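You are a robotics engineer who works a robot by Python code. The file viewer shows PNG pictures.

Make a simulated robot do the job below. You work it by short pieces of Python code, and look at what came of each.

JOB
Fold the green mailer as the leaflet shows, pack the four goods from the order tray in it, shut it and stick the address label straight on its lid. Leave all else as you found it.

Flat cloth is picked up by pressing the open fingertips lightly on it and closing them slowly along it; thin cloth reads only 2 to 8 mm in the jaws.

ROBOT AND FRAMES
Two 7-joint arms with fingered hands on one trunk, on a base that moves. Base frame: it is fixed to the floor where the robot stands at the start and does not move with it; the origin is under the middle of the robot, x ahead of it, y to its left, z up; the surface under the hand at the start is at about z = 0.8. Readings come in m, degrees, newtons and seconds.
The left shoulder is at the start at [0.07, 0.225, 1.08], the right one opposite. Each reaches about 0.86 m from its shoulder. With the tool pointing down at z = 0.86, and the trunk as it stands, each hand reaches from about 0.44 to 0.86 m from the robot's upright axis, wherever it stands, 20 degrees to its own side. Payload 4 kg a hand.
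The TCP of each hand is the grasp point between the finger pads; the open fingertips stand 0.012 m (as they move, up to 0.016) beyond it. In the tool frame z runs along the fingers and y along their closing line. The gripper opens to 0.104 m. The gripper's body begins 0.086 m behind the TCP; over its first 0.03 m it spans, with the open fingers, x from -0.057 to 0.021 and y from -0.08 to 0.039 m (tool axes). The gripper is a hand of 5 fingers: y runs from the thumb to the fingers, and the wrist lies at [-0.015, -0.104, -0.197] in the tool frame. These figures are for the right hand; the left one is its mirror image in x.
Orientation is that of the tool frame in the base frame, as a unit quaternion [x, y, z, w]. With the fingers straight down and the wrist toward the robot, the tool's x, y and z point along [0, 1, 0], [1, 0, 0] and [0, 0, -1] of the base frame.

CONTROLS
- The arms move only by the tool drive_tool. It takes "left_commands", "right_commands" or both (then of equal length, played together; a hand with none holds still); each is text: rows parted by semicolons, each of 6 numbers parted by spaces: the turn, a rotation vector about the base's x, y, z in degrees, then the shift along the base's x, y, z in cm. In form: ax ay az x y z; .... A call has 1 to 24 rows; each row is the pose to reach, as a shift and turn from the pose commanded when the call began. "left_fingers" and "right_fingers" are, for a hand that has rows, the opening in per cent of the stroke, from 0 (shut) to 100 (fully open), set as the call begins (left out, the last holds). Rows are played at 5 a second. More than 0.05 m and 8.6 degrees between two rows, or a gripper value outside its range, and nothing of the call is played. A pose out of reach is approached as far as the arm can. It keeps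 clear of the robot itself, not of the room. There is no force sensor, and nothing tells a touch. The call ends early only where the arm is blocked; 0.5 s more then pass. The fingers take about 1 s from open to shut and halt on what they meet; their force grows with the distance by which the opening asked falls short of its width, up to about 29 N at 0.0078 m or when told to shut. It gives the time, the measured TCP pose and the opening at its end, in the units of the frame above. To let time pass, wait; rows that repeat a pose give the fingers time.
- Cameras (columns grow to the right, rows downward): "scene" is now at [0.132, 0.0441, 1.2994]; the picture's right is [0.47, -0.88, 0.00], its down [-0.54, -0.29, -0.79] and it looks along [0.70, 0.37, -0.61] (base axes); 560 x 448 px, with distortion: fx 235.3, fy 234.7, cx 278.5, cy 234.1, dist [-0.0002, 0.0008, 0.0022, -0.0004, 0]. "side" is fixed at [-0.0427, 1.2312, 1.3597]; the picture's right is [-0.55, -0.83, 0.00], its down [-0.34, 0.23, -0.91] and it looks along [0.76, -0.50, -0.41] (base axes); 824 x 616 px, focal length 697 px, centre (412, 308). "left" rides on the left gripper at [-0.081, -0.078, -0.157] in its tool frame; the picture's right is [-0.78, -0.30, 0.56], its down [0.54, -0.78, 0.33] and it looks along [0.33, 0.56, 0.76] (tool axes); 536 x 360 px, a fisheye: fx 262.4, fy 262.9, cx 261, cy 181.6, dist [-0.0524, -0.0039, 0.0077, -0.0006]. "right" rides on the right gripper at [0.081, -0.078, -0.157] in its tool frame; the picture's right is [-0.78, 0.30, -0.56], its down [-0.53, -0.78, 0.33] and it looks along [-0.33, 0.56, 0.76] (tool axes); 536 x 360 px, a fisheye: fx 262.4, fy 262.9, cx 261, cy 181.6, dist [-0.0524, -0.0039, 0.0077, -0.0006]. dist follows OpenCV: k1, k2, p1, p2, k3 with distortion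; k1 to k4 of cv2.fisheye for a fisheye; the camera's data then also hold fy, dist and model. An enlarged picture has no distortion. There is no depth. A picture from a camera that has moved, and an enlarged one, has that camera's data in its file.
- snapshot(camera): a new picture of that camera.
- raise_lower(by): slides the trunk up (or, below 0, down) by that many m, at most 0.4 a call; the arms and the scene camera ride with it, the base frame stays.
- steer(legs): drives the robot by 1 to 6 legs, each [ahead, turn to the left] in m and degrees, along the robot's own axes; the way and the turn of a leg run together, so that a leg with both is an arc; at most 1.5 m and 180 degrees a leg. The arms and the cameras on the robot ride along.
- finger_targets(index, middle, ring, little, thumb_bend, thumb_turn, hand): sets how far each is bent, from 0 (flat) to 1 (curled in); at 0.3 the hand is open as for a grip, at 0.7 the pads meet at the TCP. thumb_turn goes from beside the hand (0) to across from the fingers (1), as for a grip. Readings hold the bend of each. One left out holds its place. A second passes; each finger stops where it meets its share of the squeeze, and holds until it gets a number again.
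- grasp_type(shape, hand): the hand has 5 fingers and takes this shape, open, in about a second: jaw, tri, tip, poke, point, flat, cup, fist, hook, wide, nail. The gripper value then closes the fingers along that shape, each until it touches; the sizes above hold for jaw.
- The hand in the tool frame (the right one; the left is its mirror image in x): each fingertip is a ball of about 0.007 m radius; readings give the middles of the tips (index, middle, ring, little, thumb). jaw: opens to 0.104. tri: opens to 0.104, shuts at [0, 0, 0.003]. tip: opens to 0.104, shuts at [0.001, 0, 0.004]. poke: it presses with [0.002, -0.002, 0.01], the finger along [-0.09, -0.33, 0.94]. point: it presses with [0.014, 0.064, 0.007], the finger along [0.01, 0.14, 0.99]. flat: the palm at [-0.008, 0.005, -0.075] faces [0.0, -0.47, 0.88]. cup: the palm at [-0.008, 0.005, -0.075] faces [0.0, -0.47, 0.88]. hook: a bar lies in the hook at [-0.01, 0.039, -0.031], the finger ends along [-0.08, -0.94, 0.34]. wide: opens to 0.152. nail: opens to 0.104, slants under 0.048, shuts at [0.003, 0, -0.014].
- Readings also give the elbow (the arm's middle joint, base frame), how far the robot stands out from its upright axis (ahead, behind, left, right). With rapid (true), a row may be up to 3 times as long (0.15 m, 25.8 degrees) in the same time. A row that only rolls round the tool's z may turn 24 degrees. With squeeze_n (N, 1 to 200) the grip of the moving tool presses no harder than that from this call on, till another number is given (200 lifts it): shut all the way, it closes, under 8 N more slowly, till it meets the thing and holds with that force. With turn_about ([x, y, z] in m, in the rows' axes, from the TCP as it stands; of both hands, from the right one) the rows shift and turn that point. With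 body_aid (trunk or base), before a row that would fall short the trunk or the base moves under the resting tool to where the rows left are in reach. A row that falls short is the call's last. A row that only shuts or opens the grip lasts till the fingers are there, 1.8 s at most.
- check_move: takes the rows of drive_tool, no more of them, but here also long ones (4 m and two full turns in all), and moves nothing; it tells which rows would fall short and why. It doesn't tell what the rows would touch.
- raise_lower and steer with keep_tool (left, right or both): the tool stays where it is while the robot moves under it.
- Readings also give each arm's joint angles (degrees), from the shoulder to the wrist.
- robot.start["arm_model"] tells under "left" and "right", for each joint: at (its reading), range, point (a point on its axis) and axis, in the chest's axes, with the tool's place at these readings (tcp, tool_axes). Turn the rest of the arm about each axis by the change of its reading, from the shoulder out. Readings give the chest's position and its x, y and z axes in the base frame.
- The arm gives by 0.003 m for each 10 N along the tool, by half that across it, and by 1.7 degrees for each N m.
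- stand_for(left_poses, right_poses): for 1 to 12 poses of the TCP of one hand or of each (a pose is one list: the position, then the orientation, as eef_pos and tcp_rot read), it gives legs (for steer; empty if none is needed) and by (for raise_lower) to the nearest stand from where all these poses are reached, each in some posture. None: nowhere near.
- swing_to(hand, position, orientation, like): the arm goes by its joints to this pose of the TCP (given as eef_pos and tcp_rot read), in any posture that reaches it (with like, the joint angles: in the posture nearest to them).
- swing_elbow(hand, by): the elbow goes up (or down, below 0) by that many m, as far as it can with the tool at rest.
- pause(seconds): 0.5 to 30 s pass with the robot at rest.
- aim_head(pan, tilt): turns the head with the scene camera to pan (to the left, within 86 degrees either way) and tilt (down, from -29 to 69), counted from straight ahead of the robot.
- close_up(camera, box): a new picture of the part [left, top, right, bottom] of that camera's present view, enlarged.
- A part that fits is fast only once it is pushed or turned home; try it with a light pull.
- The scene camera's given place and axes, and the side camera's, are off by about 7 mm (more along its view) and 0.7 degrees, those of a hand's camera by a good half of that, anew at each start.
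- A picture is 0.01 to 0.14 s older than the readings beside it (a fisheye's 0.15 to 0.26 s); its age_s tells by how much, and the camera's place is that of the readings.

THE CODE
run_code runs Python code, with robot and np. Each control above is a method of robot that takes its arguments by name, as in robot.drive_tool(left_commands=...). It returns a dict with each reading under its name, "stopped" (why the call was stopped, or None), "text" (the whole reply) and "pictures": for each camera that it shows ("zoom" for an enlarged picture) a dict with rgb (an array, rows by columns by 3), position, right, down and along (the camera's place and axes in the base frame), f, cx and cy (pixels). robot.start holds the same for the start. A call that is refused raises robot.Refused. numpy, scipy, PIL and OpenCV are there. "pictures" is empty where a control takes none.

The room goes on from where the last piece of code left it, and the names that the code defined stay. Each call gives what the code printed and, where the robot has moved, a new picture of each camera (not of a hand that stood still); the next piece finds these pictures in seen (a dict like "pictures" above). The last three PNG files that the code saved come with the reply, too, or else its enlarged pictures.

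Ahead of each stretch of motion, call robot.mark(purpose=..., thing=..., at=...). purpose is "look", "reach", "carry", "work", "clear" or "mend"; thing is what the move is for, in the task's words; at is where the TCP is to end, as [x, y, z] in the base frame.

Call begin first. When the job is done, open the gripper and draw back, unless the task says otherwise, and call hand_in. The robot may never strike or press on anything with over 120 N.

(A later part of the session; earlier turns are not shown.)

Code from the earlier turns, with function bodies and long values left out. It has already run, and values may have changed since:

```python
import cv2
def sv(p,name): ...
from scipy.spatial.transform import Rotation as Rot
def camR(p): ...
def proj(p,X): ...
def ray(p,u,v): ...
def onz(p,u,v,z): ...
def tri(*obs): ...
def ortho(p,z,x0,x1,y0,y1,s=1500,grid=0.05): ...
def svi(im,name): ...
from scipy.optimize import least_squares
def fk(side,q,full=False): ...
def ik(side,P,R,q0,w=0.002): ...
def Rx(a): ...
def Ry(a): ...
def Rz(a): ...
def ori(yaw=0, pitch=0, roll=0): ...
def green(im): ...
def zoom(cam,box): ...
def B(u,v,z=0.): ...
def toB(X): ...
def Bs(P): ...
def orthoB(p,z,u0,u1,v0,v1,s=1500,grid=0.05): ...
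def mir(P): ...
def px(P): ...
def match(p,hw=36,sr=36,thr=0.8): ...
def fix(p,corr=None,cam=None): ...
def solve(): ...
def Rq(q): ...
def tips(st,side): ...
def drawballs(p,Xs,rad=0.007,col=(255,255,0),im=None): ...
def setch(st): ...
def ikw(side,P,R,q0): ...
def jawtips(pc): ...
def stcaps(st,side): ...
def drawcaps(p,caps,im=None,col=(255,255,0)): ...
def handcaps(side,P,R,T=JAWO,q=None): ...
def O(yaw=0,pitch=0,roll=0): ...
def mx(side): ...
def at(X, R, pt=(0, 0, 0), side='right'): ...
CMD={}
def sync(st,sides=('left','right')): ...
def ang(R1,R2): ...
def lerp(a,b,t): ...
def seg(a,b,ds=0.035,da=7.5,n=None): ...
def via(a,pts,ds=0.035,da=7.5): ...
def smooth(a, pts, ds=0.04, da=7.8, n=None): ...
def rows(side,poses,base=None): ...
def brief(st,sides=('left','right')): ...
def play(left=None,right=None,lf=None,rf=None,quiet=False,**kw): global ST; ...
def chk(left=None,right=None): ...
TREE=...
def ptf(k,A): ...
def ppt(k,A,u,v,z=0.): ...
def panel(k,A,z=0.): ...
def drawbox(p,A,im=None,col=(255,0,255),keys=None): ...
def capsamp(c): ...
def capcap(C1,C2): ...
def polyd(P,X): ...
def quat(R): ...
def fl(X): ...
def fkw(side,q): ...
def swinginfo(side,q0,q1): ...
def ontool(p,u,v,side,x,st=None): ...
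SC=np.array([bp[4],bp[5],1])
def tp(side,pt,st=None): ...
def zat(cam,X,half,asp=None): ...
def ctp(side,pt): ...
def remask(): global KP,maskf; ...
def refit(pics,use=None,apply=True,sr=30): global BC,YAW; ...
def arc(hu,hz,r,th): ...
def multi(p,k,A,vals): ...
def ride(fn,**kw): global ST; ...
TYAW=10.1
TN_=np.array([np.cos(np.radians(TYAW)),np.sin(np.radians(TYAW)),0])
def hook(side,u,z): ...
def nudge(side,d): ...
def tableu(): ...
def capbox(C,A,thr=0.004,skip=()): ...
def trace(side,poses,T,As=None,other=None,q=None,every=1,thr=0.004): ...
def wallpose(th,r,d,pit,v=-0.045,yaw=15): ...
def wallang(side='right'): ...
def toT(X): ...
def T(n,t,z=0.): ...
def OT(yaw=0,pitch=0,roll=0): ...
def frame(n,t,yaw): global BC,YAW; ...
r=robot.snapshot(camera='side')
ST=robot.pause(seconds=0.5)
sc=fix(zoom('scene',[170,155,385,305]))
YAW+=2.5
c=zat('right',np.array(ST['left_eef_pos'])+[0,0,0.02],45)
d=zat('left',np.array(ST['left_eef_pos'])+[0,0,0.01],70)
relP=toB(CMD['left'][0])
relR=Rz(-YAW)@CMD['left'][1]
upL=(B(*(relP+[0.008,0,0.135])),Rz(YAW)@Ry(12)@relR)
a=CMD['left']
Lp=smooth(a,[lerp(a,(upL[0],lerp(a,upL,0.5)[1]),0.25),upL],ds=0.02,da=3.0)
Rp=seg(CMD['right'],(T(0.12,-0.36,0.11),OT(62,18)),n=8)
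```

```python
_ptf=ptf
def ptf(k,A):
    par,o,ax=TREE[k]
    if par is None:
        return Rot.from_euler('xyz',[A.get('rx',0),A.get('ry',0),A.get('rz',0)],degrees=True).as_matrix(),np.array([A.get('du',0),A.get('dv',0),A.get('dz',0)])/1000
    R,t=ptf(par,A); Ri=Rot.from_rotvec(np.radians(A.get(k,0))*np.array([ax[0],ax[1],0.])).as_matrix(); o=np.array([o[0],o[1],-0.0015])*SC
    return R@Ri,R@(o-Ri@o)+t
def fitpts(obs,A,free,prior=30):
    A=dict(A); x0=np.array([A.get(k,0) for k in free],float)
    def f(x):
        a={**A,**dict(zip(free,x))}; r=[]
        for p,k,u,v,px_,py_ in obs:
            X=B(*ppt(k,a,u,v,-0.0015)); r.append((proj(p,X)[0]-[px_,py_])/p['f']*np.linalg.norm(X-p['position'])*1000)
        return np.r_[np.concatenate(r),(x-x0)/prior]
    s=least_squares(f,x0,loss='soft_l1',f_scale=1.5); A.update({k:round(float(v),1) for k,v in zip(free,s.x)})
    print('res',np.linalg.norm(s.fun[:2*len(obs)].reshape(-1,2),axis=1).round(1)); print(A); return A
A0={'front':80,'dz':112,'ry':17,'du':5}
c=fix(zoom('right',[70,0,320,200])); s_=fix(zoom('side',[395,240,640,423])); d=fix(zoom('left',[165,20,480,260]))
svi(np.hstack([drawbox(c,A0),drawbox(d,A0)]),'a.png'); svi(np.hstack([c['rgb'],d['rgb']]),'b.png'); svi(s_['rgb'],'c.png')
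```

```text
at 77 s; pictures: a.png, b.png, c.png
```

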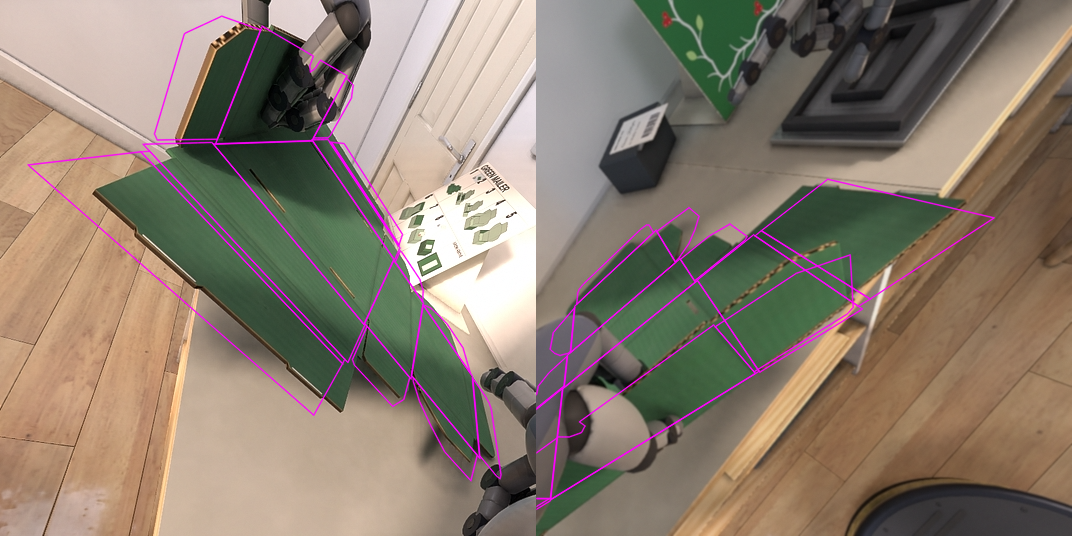

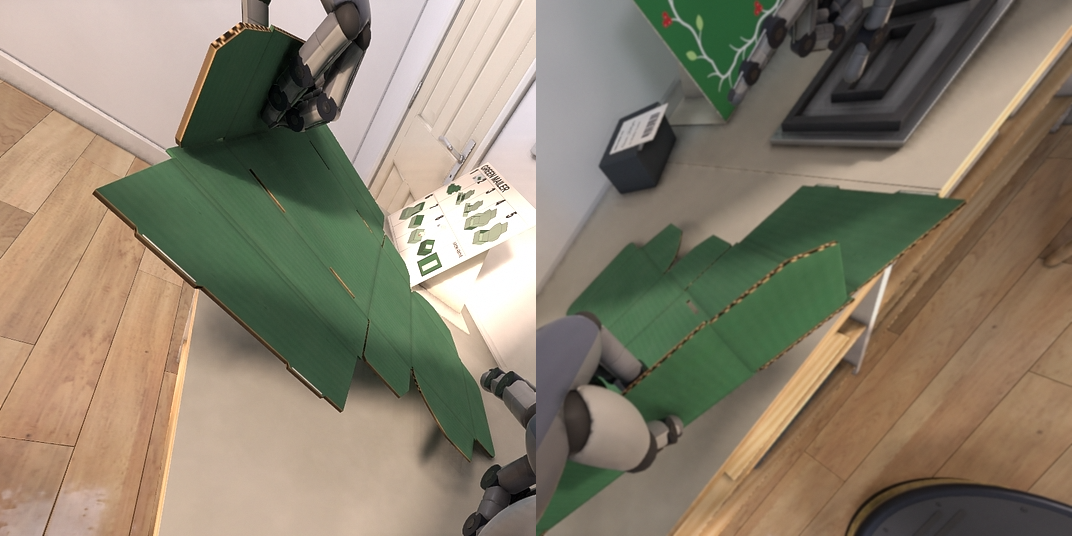

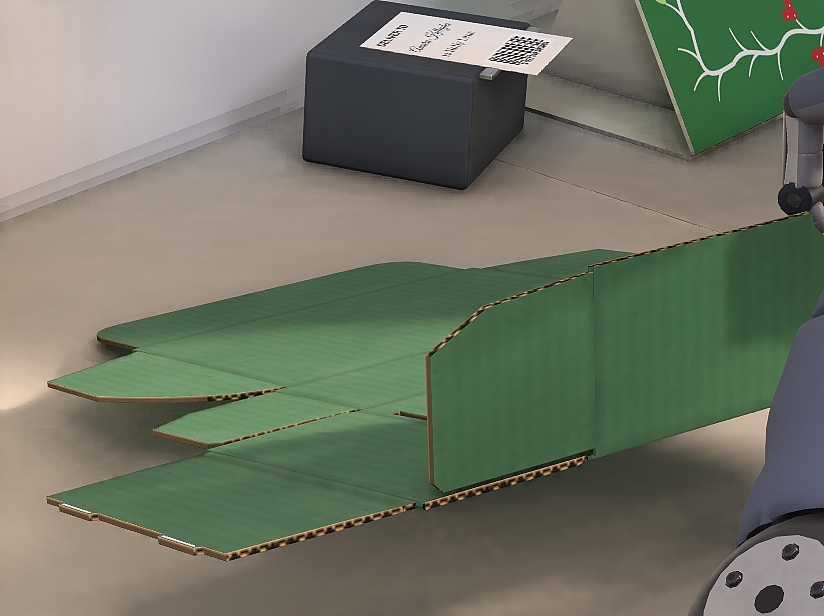

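```python
obs=[(c,'inR',-.072,-.271,95,192),(c,'inR',.072,-.271,341,410),(c,'earFR',-.133,-.188,212,44),(c,'earBR',.133,-.188,402,396),(c,'dustR',.272,-.172,470,460),(c,'lid',.150,-.1085,413,370),(c,'floor',.077,-.119,368,320),(c,'floor',-.077,-.119,217,144),
(d,'inR',-.072,-.271,965-536,201),(d,'inR',.072,-.271,803-536,186),(d,'earFR',-.133,-.188,837-536,243),(d,'dustR',.272,-.172,672-536,224),(d,'lid',.150,-.1085,664-536,272),(d,'earBR',.133,-.188,713-536,236),
(s_,'inL',-.072,.271,228,557),(s_,'inL',.072,.271,48,500),(s_,'earFL',-.133,.188,429,355),(s_,'front',-.151,.116,593,266),(s_,'floor',-.077,.119,590,457),(s_,'earBL',.133,.188,154,431),(s_,'dustL',.272,.172,49,382),(s_,'lid',.150,.1085,284,388),(s_,'lid',.301,.1085,135,350),(s_,'floor',.077,.119,359,410)]
A1=fitpts(obs,A0,['du','dv','dz','rx','ry','rz','front','back','lid','outL','outR','stripL','stripR','dustR','dustL','earBR','earBL'])
for k,u,v in[('floor',-.077,0),('floor',.077,-.119),('back',.15,-.108),('earBR',.133,-.188),('dustR',.19,-.155),('dustR',.217,-.172),('lid',.301,-.108),('tuck',.368,0),('inR',.072,-.271),('inR',-.072,-.271)]: print(k,ppt(k,A1,u,v,-0.003))
svi(np.hstack([drawbox(c,A1),drawbox(d,A1)]),'a.png')
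```

```text
res [4.9 2.9 1.9 2.  4.1 5.8 2.5 3.6 3.  2.3 3.9 3.4 1.7 5.8 0.8 0.9 0.9 0.1 1.1 0.5 2.1 1.8 2.8 1.7]
{'front': 79.0, 'dz': 113.3, 'ry': 18.9, 'du': -6.0, 'dv': 5.7, 'rx': -0.1, 'rz': 6.0, 'back': 1.9, 'lid': -0.9, 'outL': -2.2, 'outR': 8.4, 'stripL': 4.8, 'stripR': -17.1, 'dustR': -0.5, 'dustL': 0.9, 'earBR': 0.7, 'earBL': -0.5}
floor [-0.0789 -0.002   0.1352]
floor [ 0.0774 -0.1047  0.0859]
back [ 0.1452 -0.0866  0.0647]
earBR [ 0.1377 -0.1675  0.0706]
dustR [ 0.1875 -0.1292  0.0522]
dustR [ 0.2146 -0.1434  0.0439]
lid [ 0.2869 -0.0717  0.0187]
tuck [ 0.3385  0.0419 -0.002 ]
inR [ 0.0881 -0.2539  0.0868]
inR [-0.0463 -0.268   0.1331]
at 77 s; pictures: a.png
```

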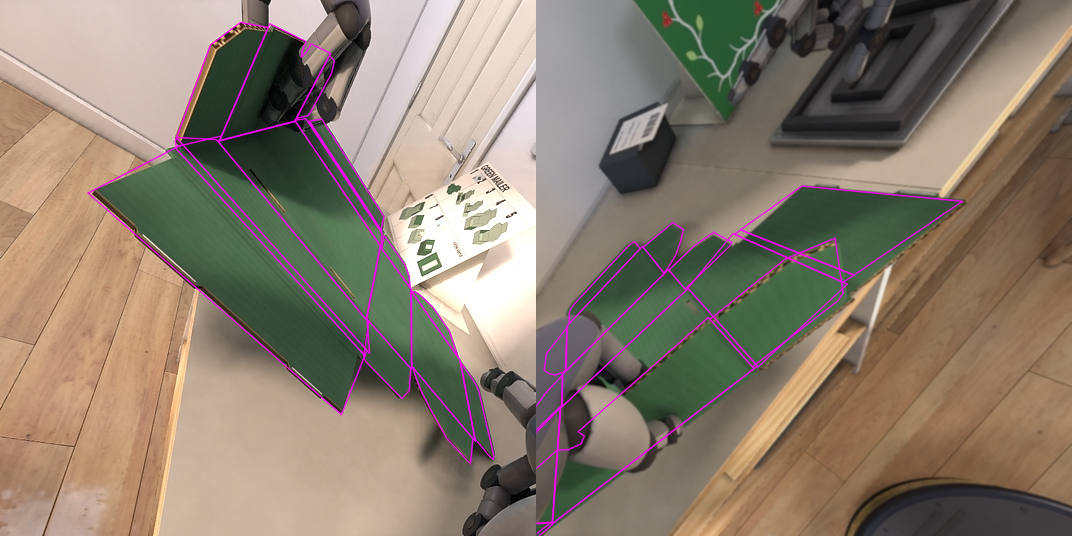

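```python
cur=B(-0.0056,0.0077)[:2]; BC=cur.copy(); YAW+=6
ROD=np.array([[0.0124,0.0961,-0.0248],[-0.0097,-0.0175,-0.040],[-0.0238,-0.0199,-0.045],[-0.0384,-0.0207,-0.049],[0,0.005,-0.018]]); RT=ROD[0]
print(toT(B(0,0)),YAW-TYAW,toB(CMD['left'][0]))
def rod(X,yaw,pit,roll=0,side='right'):
    sg=1 if side=='right' else -1
    return at(B(*X),O(sg*yaw,pit,sg*roll),RT,side)
A2={'front':75,'dz':142,'ry':24,'du':-2}
ins=rod((0.147,-0.092,0.064),86,18)
q=trace('right',[rod((0.147,-0.21,0.062),86,18),rod((0.147,-0.15,0.060),86,18),ins],ROD,A2,thr=0.012)
for pit in(8,15):
    hp=at(B(-0.0545,-0.05,0.0),O(0,pit),side='left'); Th=jawtips(48); 
    zmin=toB(hp[0]+Th[1]*mx('left')@hp[1].T)[2]; hp=(hp[0]+[0,0,0.007-zmin],hp[1]); qh,e,_=ikw('left',*hp,[37,10,-50,100,10,-90,50])
    CLh=handcaps('left',*hp,Th,qh); print(pit,toB(hp[0]),toB(hp[0]+(Th*mx('left'))@hp[1].T)[[1,4]],qh.round(),capbox(CLh,{'front':90,'back':135,'lid':6},thr=0.02))
ths=[52,65,78,91,104,116,127,136]
Fp=[rod(ppt('back',{'back':t},0.077+0.088,-0.092,-0.011),y,p_) for t,y,p_ in zip(ths,np.linspace(86,92,8),[18,18,16,12,5,-3,-10,-15])]
trace('right',Fp,ROD,[{'front':90,'back':t,'lid':4} for t in ths],CLh,q,thr=0.008)
```

```text
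[0.0927 0.0092 0.    ] -16.0 [-0.0684 -0.0508  0.161 ]
0 [ 51  35 -36  41 105 -76 -89]   {}
1 [ 51  31 -38  44 103 -71 -84]   {'dustR': ('f0b', 6.3)}
2 [ 52  26 -40  45 100 -67 -79]   {'back': ('f0b', 4.0), 'lid': ('f0b', -8.0), 'earBR': ('f0a', 4.5), 'dustR': ('f0b', -7.5)}
8 [-0.0545 -0.05    0.0115] [[-0.0216 -0.039   0.007 ]
 [-0.0861 -0.05   -0.0006]] [ 30.  16. -58. 110.   2. -80.  48.] {'floor': ('f1b', -1.0), 'front': ('thb', -0.8), 'lid': ('palm', -9.6), 'tuck': ('flange', -11.6), 'table': ('thb', -4.4)}
15 [-0.0545 -0.05    0.0074] [[-0.0213 -0.039   0.007 ]
 [-0.0844 -0.05   -0.0084]] [ 27.  19. -60. 111.  -7. -74.  52.] {'floor': ('f1b', -1.0), 'front': ('thb', -0.6), 'lid': ('palm', 0.2), 'tuck': ('flange', 13.0), 'table': ('thb', -6.8)}
0 [ 50  28 -40  49 100 -66 -77]  (0.143, 'f0b', 'f0a') {'lid': ('f0b', -5.2), 'dustR': ('f0b', -8.0)}
1 [ 49  31 -40  57 100 -66 -74]  (0.13, 'f0b', 'f0a') {'lid': ('f0b', -3.1), 'dustR': ('f0a', -10.0)}
2 [ 47  33 -41  64  98 -66 -68]  (0.114, 'f0b', 'f0a') {'lid': ('f0b', -0.8), 'dustR': ('f0a', -5.8)}
3 [ 48  36 -44  71  95 -67 -61]  (0.097, 'f0b', 'f0a') {'lid': ('f0b', 1.0), 'dustR': ('f0a', 1.2)}
4 [ 50  38 -47  78  89 -70 -53]  (0.079, 'f0b', 'f0a') {'lid': ('f0b', 1.0), 'dustR': ('f0b', 5.7)}
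5 [ 53  39 -51  83  84 -74 -45]  (0.063, 'f0b', 'f0a') {'lid': ('f0b', 1.0)}
6 [ 56  38 -54  87  79 -79 -39]  (0.048, 'f0b', 'f0a') {'lid': ('f0b', 1.0)}
7 [ 57  37 -56  88  76 -82 -36]  (0.036, 'f0b', 'f0a') {'lid': ('f0b', 1.0)}
at 77 s; pictures: none, as the robot has not moved
```

```python
sh=-0.011*TN_; BC=BC+sh[:2]
a=CMD['left']; upL=(a[0]+sh+[0,0,0.035]+0.004*Rz(YAW)[:,0],Rz(YAW)@Ry(4)@Rz(-YAW)@a[1])
ST=robot.finger_targets(hand='right',thumb_bend=0.95)
pre=rod((0.143,-0.215,0.064),86,18); ins=rod((0.143,-0.094,0.062),86,18)
Rp=seg(CMD['right'],pre,ds=0.02,da=4)
robot.mark(purpose='reach',thing='back wall of the green mailer',at=fl(ins[0]))
play(seg(a,upL,n=5),Rp); print(ST['right_fingertips'],ST['right_bend'])
c=fix(zoom('right',[70,0,370,260])); s_=fix(zoom('side',[395,220,690,440]))
svi(drawbox(c,A2),'a.png'); svi(drawbox(s_,A2),'b.png')
```

```text
left B [-0.0648 -0.0502  0.1954] err mm [-0.4  0.5 -0.6] ang 0.5 w 0.0002 q [  62   14  -54  112   46 -106   50] bend [0.68, 0.71, 0.72, 0.72, 0.68, 1.0]
right B [ 0.1486 -0.2984  0.0112] err mm [-1.   1.   0.5] ang 0.2 w 0.0497 q [ 47  39 -35  49 106 -76 -86] bend [0.0, 0.95, 0.95, 0.96, 0.98, 0.94]
[[0.0124, 0.0961, -0.0248], [-0.0086, -0.0121, -0.0487], [-0.0239, -0.0142, -0.0543], [-0.0423, -0.0158, -0.0584], [0.0105, 0.0328, -0.028]] [0.0, 0.95, 0.95, 0.96, 0.98, 0.94]
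at 80 s; pictures: scene, right, left, side, a.png, b.png
```

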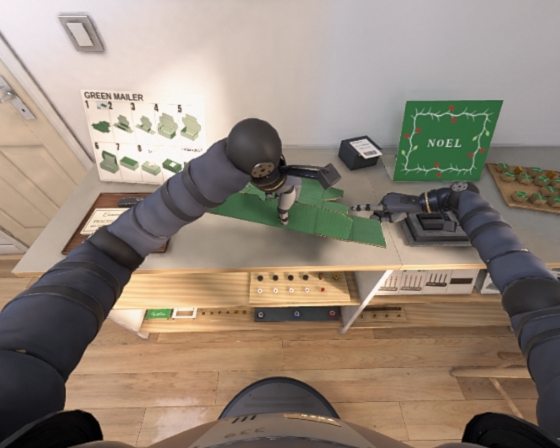

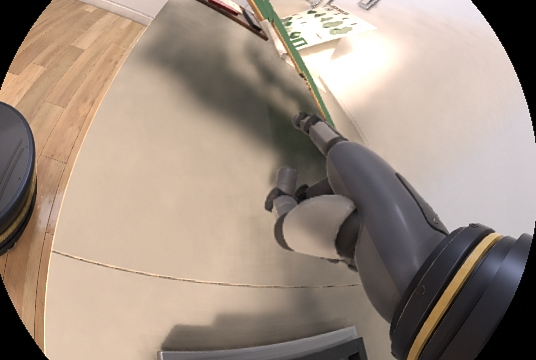

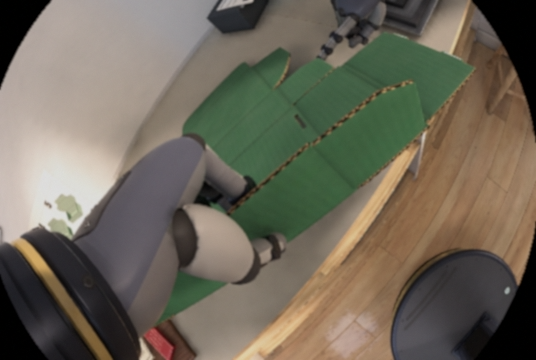

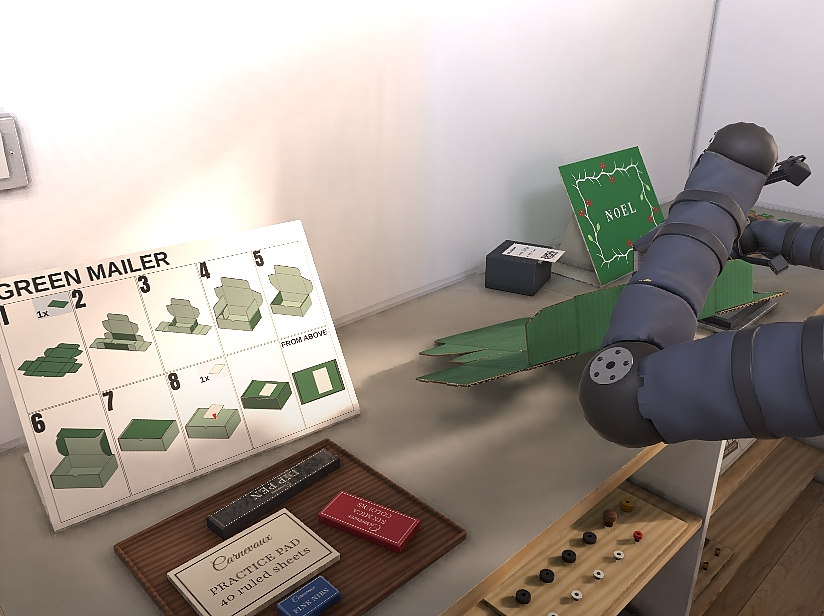

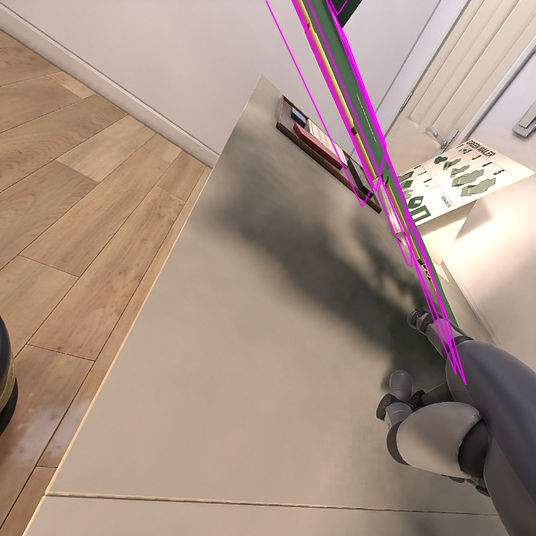

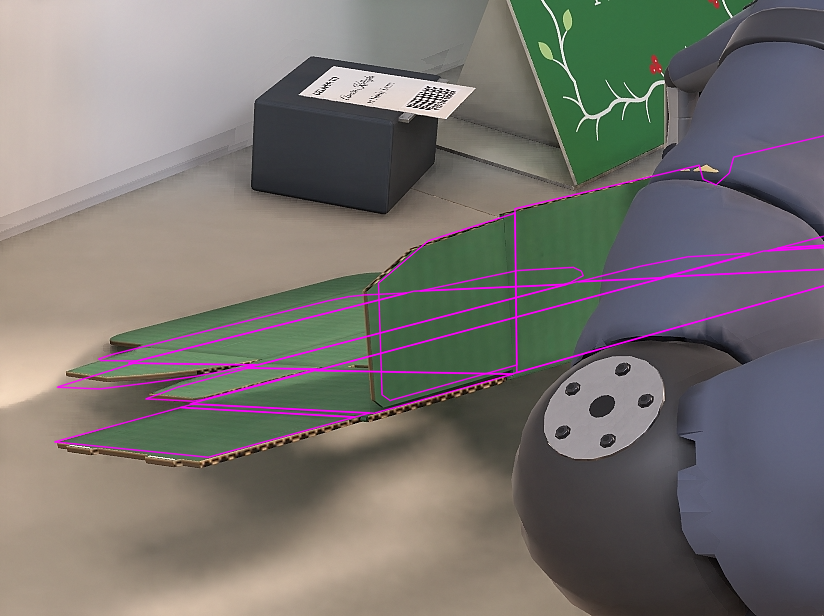

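```python
ROD=np.array(ST['right_fingertips'])
robot.mark(purpose='work',thing='back wall of the green mailer',at=fl(ins[0]))
a=CMD['left']; yawL=np.degrees(np.arctan2((Rz(-YAW)@a[1])[1,1],(Rz(-YAW)@a[1])[0,1])); print(yawL)
dn=(B(-0.080,-0.05,0.028),O(yawL,14))
Rp=seg(CMD['right'],ins,n=6)
play(right=Rp,quiet=True)
play(left=[lerp(a,dn,t) for t in(.06,.17,.3,.44,.58,.72,.84,.93,.98,1)]); brief(ST,['right'])
A3={'front':90,'dz':22,'ry':-17,'du':-3}
c=fix(zoom('right',[100,0,400,260])); sc=fix(zoom('scene',[170,135,385,300]))
svi(drawbox(c,A3),'a.png'); svi(drawbox(sc,A3),'b.png')
```

```text
-8.088259689173578
left B [-0.0794 -0.0505  0.0289] err mm [ 0.6 -0.5  0.9] ang 0.3 w 0.0002 q [ 39  28 -73 120   3 -73  60] bend [0.69, 0.72, 0.72, 0.72, 0.68, 1.0]
right B [ 0.1478 -0.1764  0.0087] err mm [-1.7  2.  -0. ] ang 0.3 w 0.0514 q [ 49  29 -40  52 100 -66 -77] bend [0.0, 0.95, 0.95, 0.96, 0.98, 0.94]
at 84 s; pictures: scene, right, left, side, a.png, b.png
```

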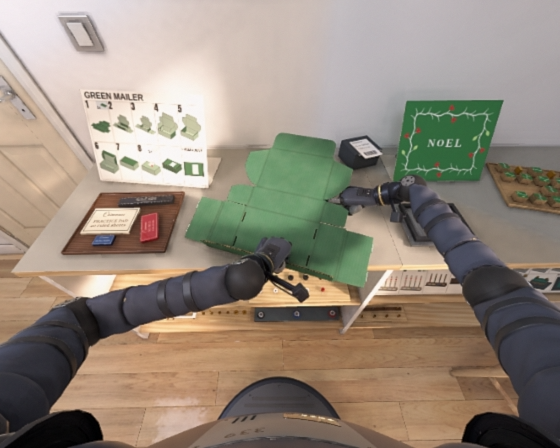

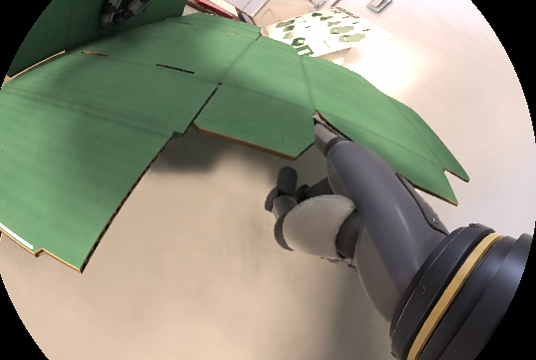

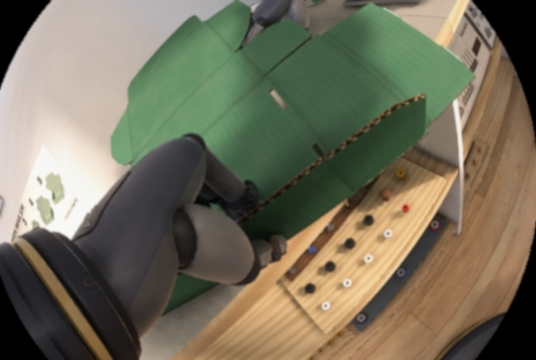

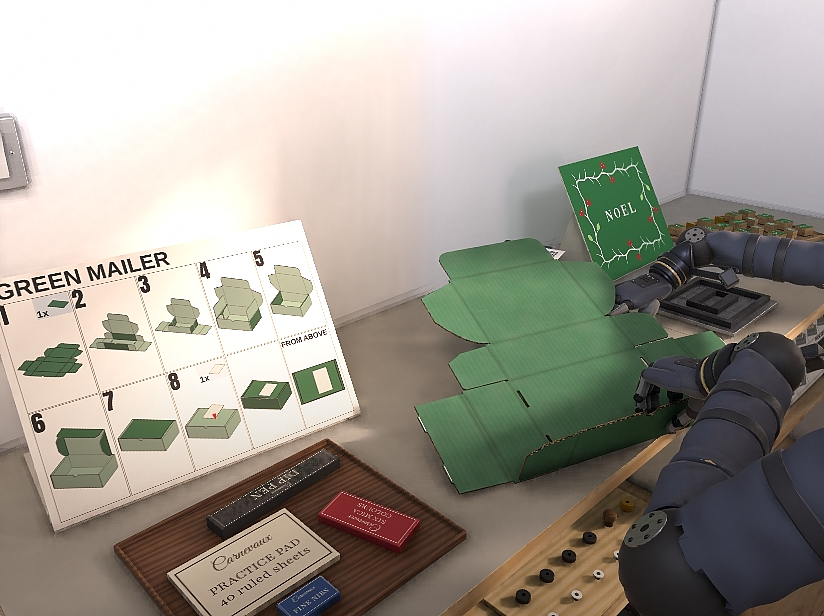

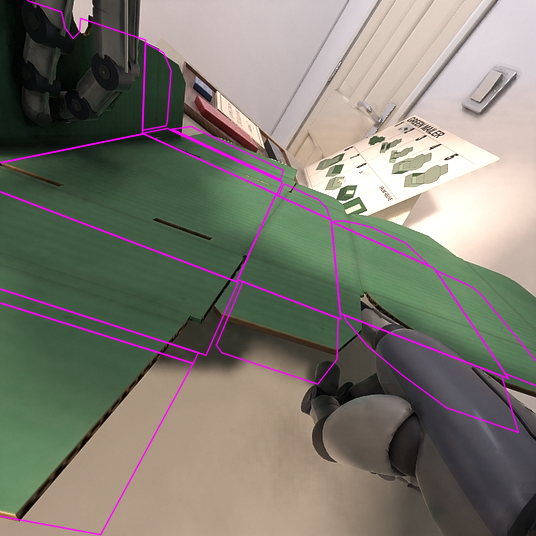

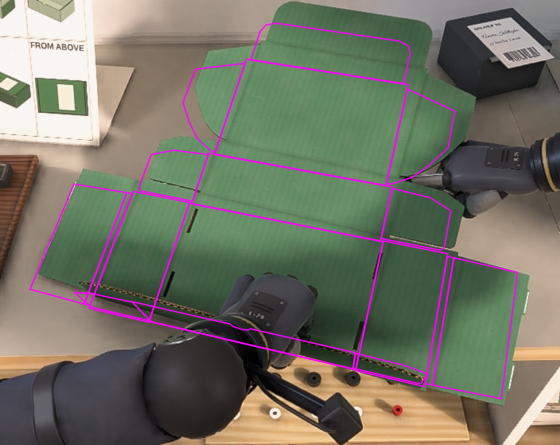

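```python
s_=fix(zoom('side',[400,230,740,500])); svi(s_['rgb'],'a.png'); svi(cv2.resize(sc['rgb'],None,fx=2,fy=2,interpolation=cv2.INTER_CUBIC),'b.png'); svi(c['rgb'],'c.png')
```

```text
at 84 s; pictures: a.png, b.png, c.png
```

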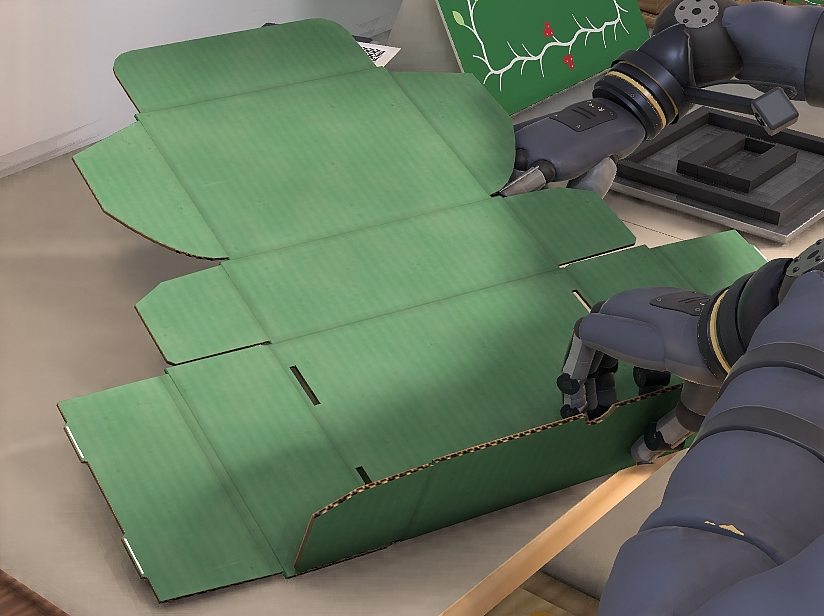

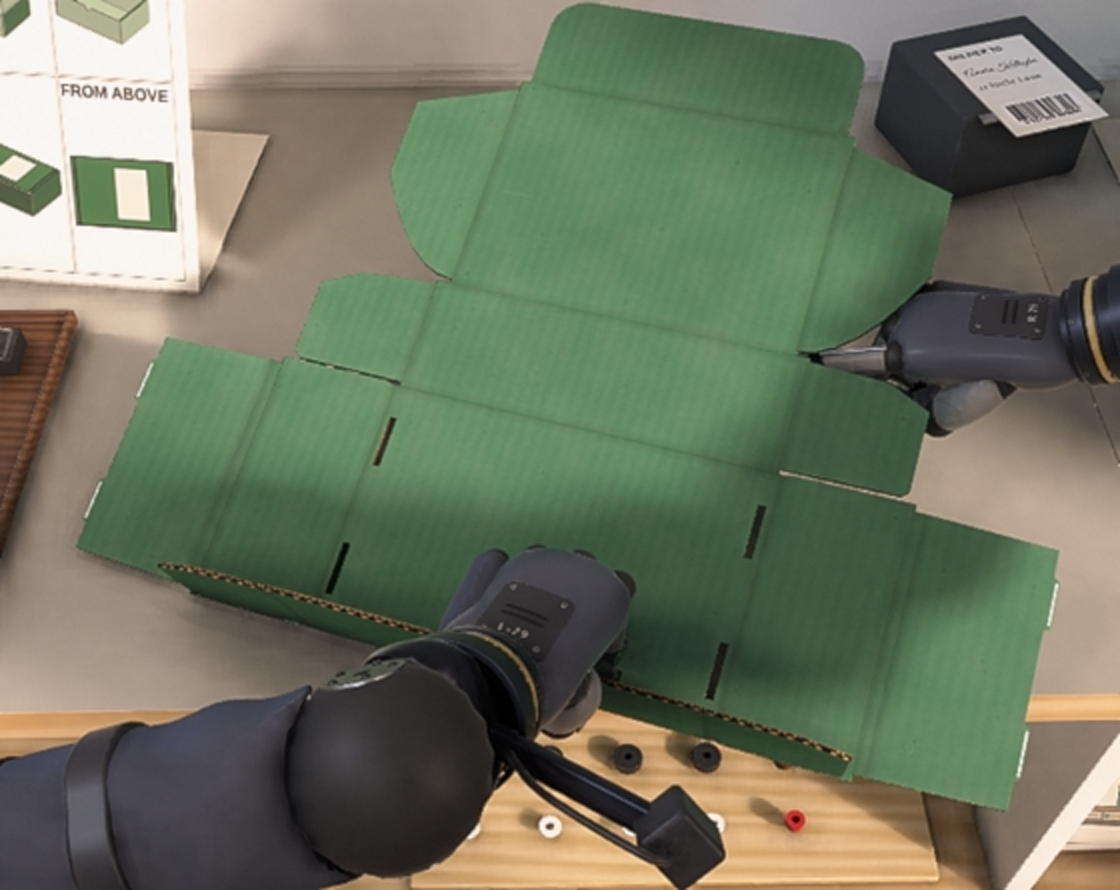

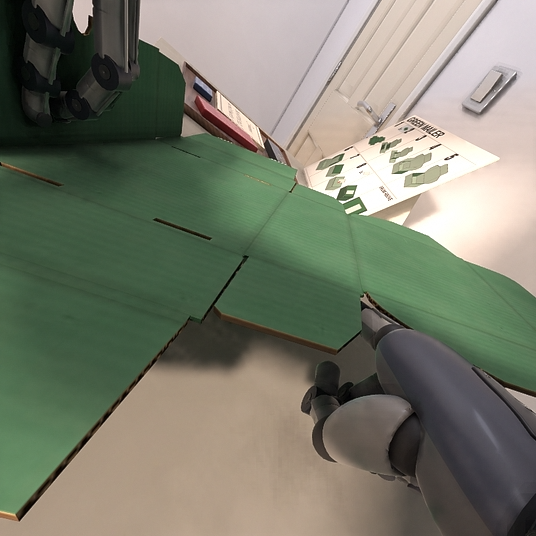

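```python
h=lambda x,y:((x-.5)/2,(y-.5)/2)
obs=[(sc,'inL',.072,.271,*h(166,339)),(sc,'inL',-.072,.271,*h(78,546)),(sc,'inR',.072,-.271,*h(1058,550)),(sc,'inR',-.072,-.271,*h(1006,809)),(sc,'floor',.077,.119,*h(400,382)),(sc,'floor',.077,-.119,*h(780,473)),(sc,'lid',.301,.1085,*h(523,84)),(sc,'lid',.301,-.1085,*h(853,137)),(sc,'dustR',.272,-.172,*h(951,194)),(sc,'dustL',.272,.172,*h(418,102)),(sc,'earFL',-.133,.188,*h(159,566)),(sc,'earFR',-.133,-.188,*h(851,760)),(sc,'floor',.0405,.1125,*h(386,441)),(sc,'floor',-.0405,-.1125,*h(716,671)),
(s_,'inL',.072,.271,59,404),(s_,'inL',-.072,.271,160,601),(s_,'floor',.077,.119,270,344),(s_,'floor',.077,-.119,560,266),(s_,'lid',.301,.1085,136,115),(s_,'dustL',.272,.172,73,158),(s_,'dustR',.272,-.172,472,73),(s_,'earFL',-.133,.188,312,517),(s_,'front',-.151,.116,434,462),(s_,'floor',.0405,.1125,305,385)]
A3=fitpts(obs,A3,['du','dv','dz','rx','ry','rz','front','back','lid','outL','outR'])
for k,u,v in[('floor',-.077,.119),('floor',-.077,-.05),('floor',-.077,-.119),('floor',.077,-.119),('back',.15,-.108),('inL',-.072,.271)]: print(k,ppt(k,A3,u,v,-0.003))
print(toB(tips(ST,'left')),tp('right',RT))
```

```text
res [2.2 1.3 0.4 1.2 3.2 2.1 1.1 1.9 0.9 1.  0.2 0.9 0.4 1.9 2.5 0.6 2.1 2.1 1.  1.4 0.5 1.3 0.3 0.9]
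{'front': 89.9, 'dz': 31.8, 'ry': -20.9, 'du': -0.2, 'dv': -5.0, 'rx': -1.8, 'rz': -3.2, 'back': 8.8, 'lid': -12.0, 'outL': 2.7, 'outR': -2.5}
floor [-0.0625  0.117  -0.0017]
floor [-0.0737 -0.0508  0.0032]
floor [-0.0783 -0.1194  0.0052]
floor [ 0.0642 -0.1273  0.0597]
back [ 0.128  -0.1196  0.0954]
inL [-0.0502  0.268   0.0023]
[[-0.0774 -0.0578  0.0254]
 [-0.0754 -0.0397  0.0284]
 [-0.0744 -0.0242  0.03  ]
 [-0.0756 -0.0096  0.0417]
 [-0.089  -0.049   0.0236]] [ 0.1408 -0.092   0.0618]
at 84 s; pictures: none, as the robot has not moved
```

```python
BC=B(0.004,-0.005)[:2]; YAW-=3.2; print(toT(B(-0.0764,-0.05)),YAW-TYAW)
Th=jawtips(48)
def presspose(dz):
    hp=at(B(-0.0555,-0.052,0.0),O(-1,14),side='left'); zmin=toB(hp[0]+Th[1]*mx('left')@hp[1].T)[2]
    return (hp[0]+[0,0,0.007-zmin+dz],hp[1])
a=CMD['left']; m=presspose(0.019)
Lp=[lerp(a,m,0.4),lerp(a,m,0.8),m]+[presspose(z) for z in(0.013,0.007,0.002,-0.003,-0.006,-0.008)]
robot.mark(purpose='work',thing='floor of the green mailer (hold it down)',at=fl(Lp[-1][0]))
play(Lp,lf=33,squeeze_n=200); print(toB(tips(ST,'left')),tp('right',RT),ST['right_fingertips'][0])
s_=fix(zoom('side',[400,180,760,520])); svi(drawbox(s_,{'front':90,'back':55}),'a.png')
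c=fix(zoom('right',[40,0,400,300])); d=fix(zoom('left',[180,0,500,320])); svi(np.hstack([drawbox(c,{'front':90,'back':55}),drawbox(d,{'front':90,'back':55})]),'b.png')
```

```text
[-0.0044 -0.0188  0.    ] -19.200000000000003
left B [-0.0549 -0.0537  0.0121] err mm [ 0.6 -1.7 12.1] ang 2.3 w 0.0511 q [ 38  25 -73 114  -3 -72  63] bend [0.51, 0.5, 0.51, 0.51, 0.5, 1.0]
[[-0.0235 -0.0594  0.0171]
 [-0.0222 -0.0431  0.0193]
 [-0.0227 -0.0261  0.0211]
 [-0.0244 -0.0112  0.0332]
 [-0.0852 -0.0526  0.0002]] [ 0.1411 -0.08    0.0604] [0.0137, 0.0979, -0.0271]
at 87 s; pictures: scene, left, side, a.png, b.png
```

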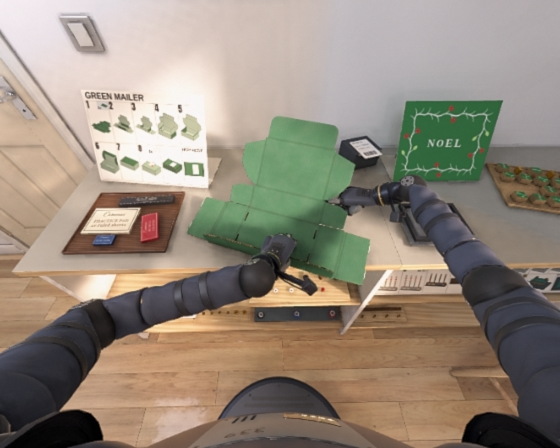

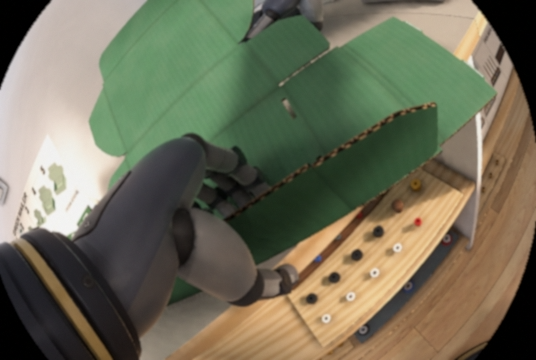

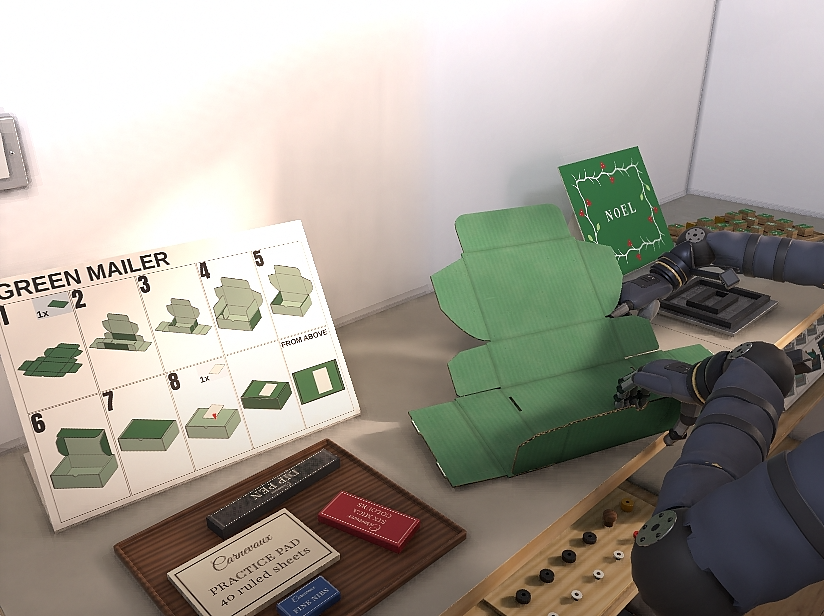

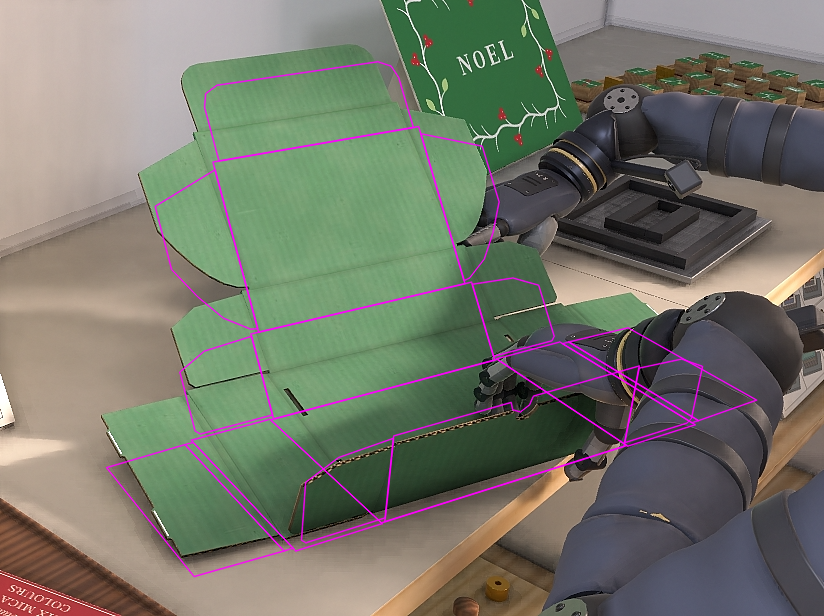

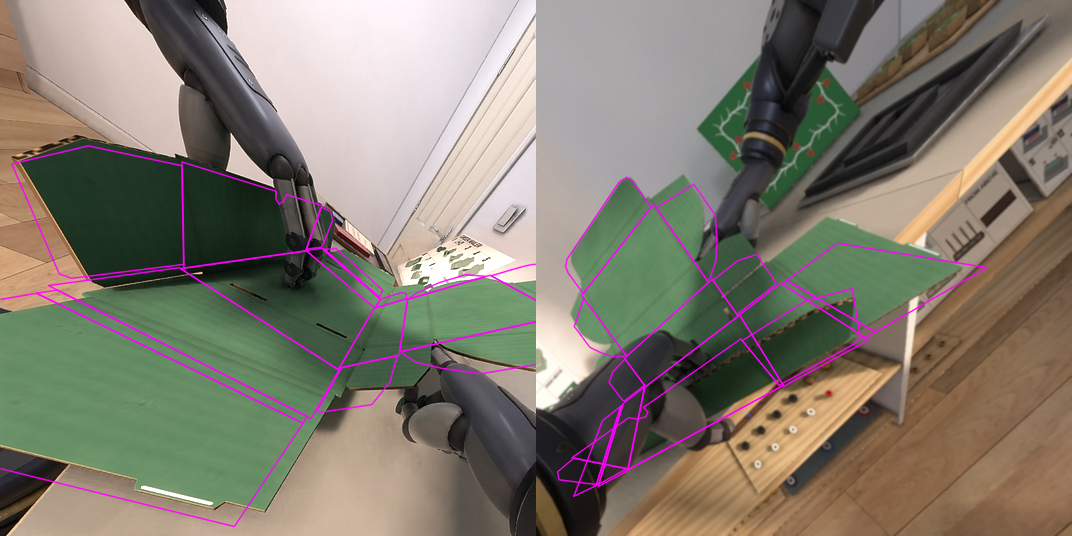

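```python
brief(ST)
sc=fix(zoom('scene',[175,105,385,295])); svi(cv2.resize(sc['rgb'],None,fx=2,fy=2,interpolation=cv2.INTER_CUBIC),'a.png'); svi(s_['rgb'],'b.png')
c1=zat('right',B(*tp('right',RT)),40); c2=zat('right',B(-0.07,-0.05,0.04),55); svi(np.hstack([c1['rgb'],c2['rgb']]),'c.png')
```

```text
left B [-0.0549 -0.0537  0.0121] err mm [ 0.6 -1.7 12.1] ang 2.3 w 0.0511 q [ 38  25 -73 114  -3 -72  63] bend [0.51, 0.5, 0.51, 0.51, 0.5, 1.0]
right B [ 0.1521 -0.1642  0.0076] err mm [-2.9  0.8 -1.1] ang 0.3 w 0.0509 q [ 49  29 -40  52 100 -66 -76] bend [0.0, 0.95, 0.95, 0.96, 0.98, 0.94]
at 87 s; pictures: a.png, b.png, c.png
```

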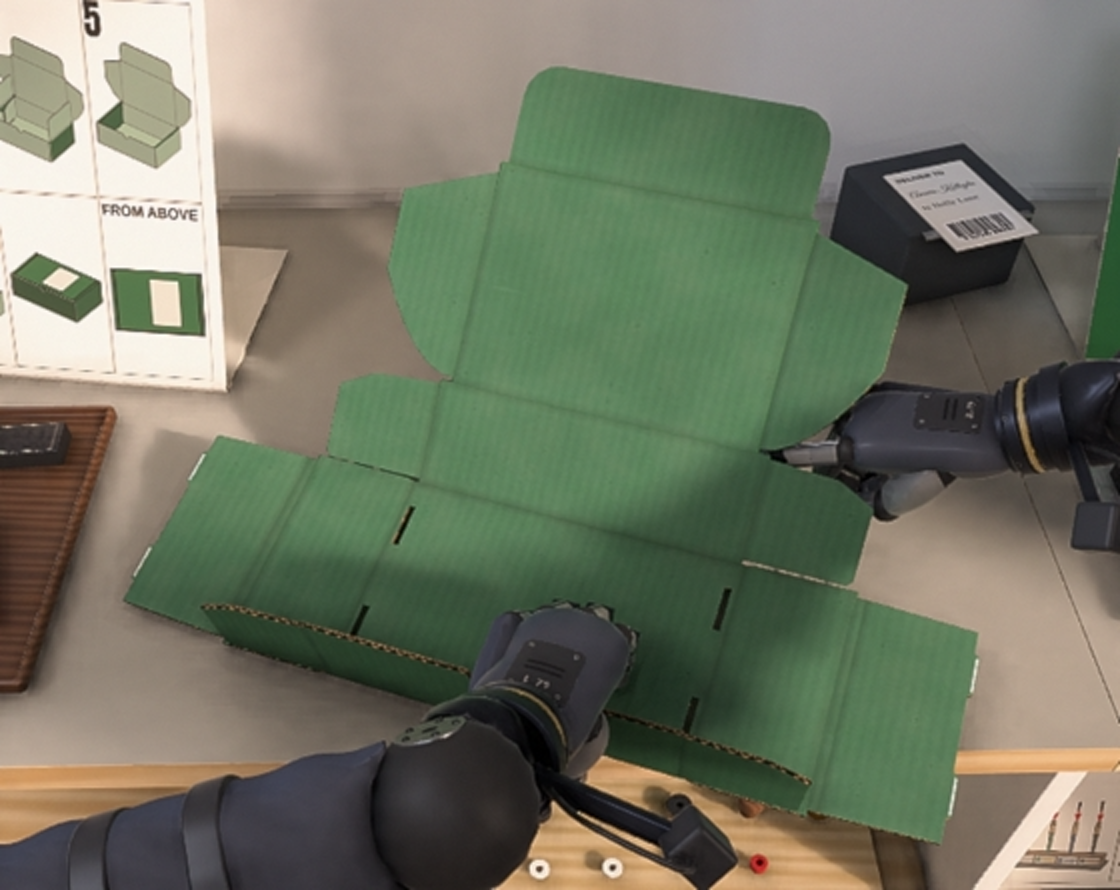

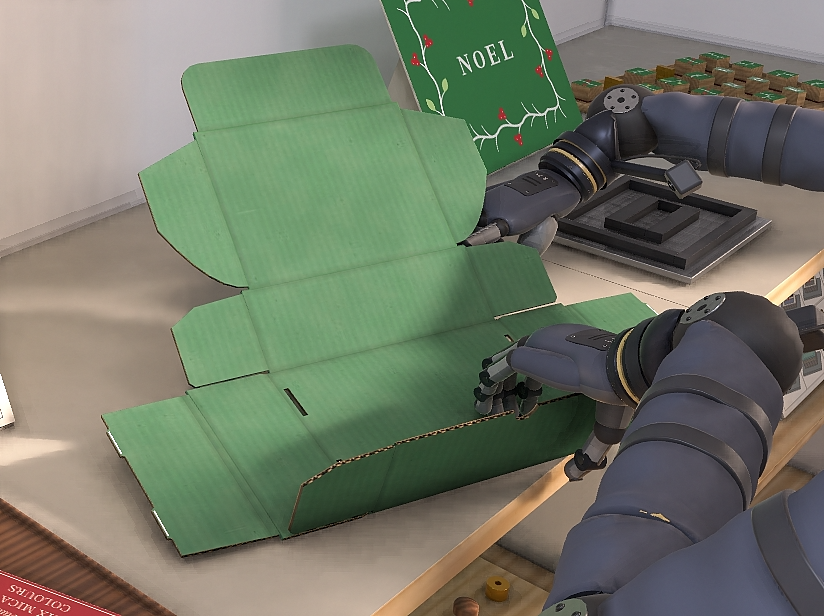

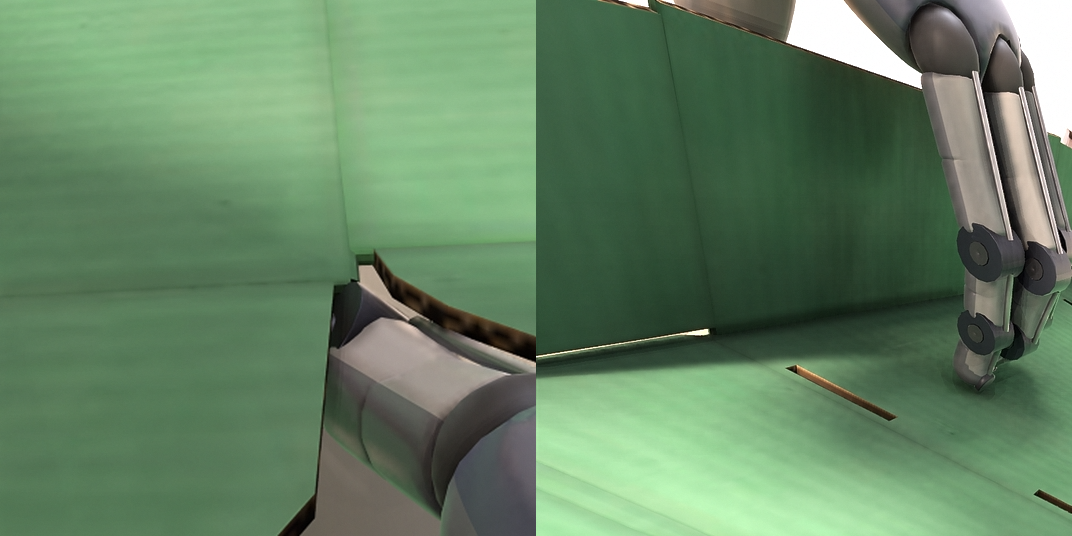

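```python
obs=[(sc,'inL',.072,.271,*h(218,436)),(sc,'inL',-.072,.271,*h(124,599)),(sc,'inR',.072,-.271,*h(977,632)),(sc,'inR',-.072,-.271,*h(942,842)),(sc,'floor',.077,.119,*h(418,480)),(sc,'floor',.077,-.119,*h(744,563)),(sc,'lid',.301,.1085,*h(501,163)),(sc,'lid',.301,-.1085,*h(819,220)),(sc,'dustR',.272,-.172,*h(907,287)),(sc,'dustL',.272,.172,*h(405,189)),(sc,'earFL',-.133,.188,*h(202,606)),(sc,'earFR',-.133,-.188,*h(810,781)),(sc,'floor',.0405,.1125,*h(404,525)),(sc,'floor',.0405,-.1125,*h(723,609)),(sc,'lid',.15,-.1085,*h(761,452)),(sc,'lid',.15,.1085,*h(452,379)),
(s_,'inL',.072,.271,102,417),(s_,'inL',-.072,.271,183,556),(s_,'floor',.077,.119,268,373),(s_,'floor',.077,-.119,496,319),(s_,'lid',.301,.1085,194,133),(s_,'dustL',.272,.172,139,174),(s_,'dustR',.272,-.172,465,119),(s_,'earFL',-.133,.188,302,486),(s_,'floor',.0405,.1125,295,402),(s_,'lid',.15,.1085,247,288)]
A4=fitpts(obs,{'front':90,'back':35,'ry':-10,'dz':15},['du','dv','dz','rx','ry','rz','front','back','lid','outL','outR'])
for k,u,v in[('floor',-.077,.119),('floor',-.077,-.05),('floor',-.077,-.119),('floor',.077,-.119),('floor',.077,.119),('back',.15,-.116),('front',-.151,-.05),('inL',-.072,.271),('floor',-.035,-.059)]: print(k,ppt(k,A4,u,v,-0.0015))
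print(capbox(stcaps(ST,'left'),A4,0.01),capbox(stcaps(ST,'right'),A4,0.01))
c3=zat('right',B(-0.09,-0.05,0.08),45); c4=zat('left',B(-0.08,-0.05,0.03),90); svi(np.hstack([c3['rgb'],c4['rgb']]),'c.png')
```

```text
res [3.3 1.8 3.1 3.2 2.4 2.6 5.3 3.4 4.3 4.8 0.3 2.2 0.9 0.9 0.6 0.4 1.5 1.  4.1 3.2 2.8 1.9 4.1 4.2 2.2 5.2]
{'front': 89.3, 'back': 32.9, 'ry': -12.2, 'dz': 17.7, 'du': 9.8, 'dv': 0.5, 'rx': 0.2, 'rz': -0.8, 'lid': 0.1, 'outL': 1.6, 'outR': -1.0}
floor [-0.063   0.1201  0.0005]
floor [-0.0652 -0.0483 -0.0001]
floor [-0.0661 -0.117  -0.0003]
floor [ 0.0832 -0.1191  0.032 ]
floor [0.0864 0.118  0.0328]
back [ 0.1344 -0.1169  0.0833]
front [-0.0816 -0.0483  0.0715]
inL [-0.057   0.2713  0.0062]
floor [-0.0246 -0.0578  0.0087]
{'floor': ('f0b', -1.5), 'front': ('thb', 8.9), 'table': ('thb', 5.0)} {'back': ('f0a', -4.1), 'lid': ('f0b', -4.1), 'earBR': ('f0a', -2.2), 'dustR': ('f0a', -8.4)}
at 87 s; pictures: c.png
```

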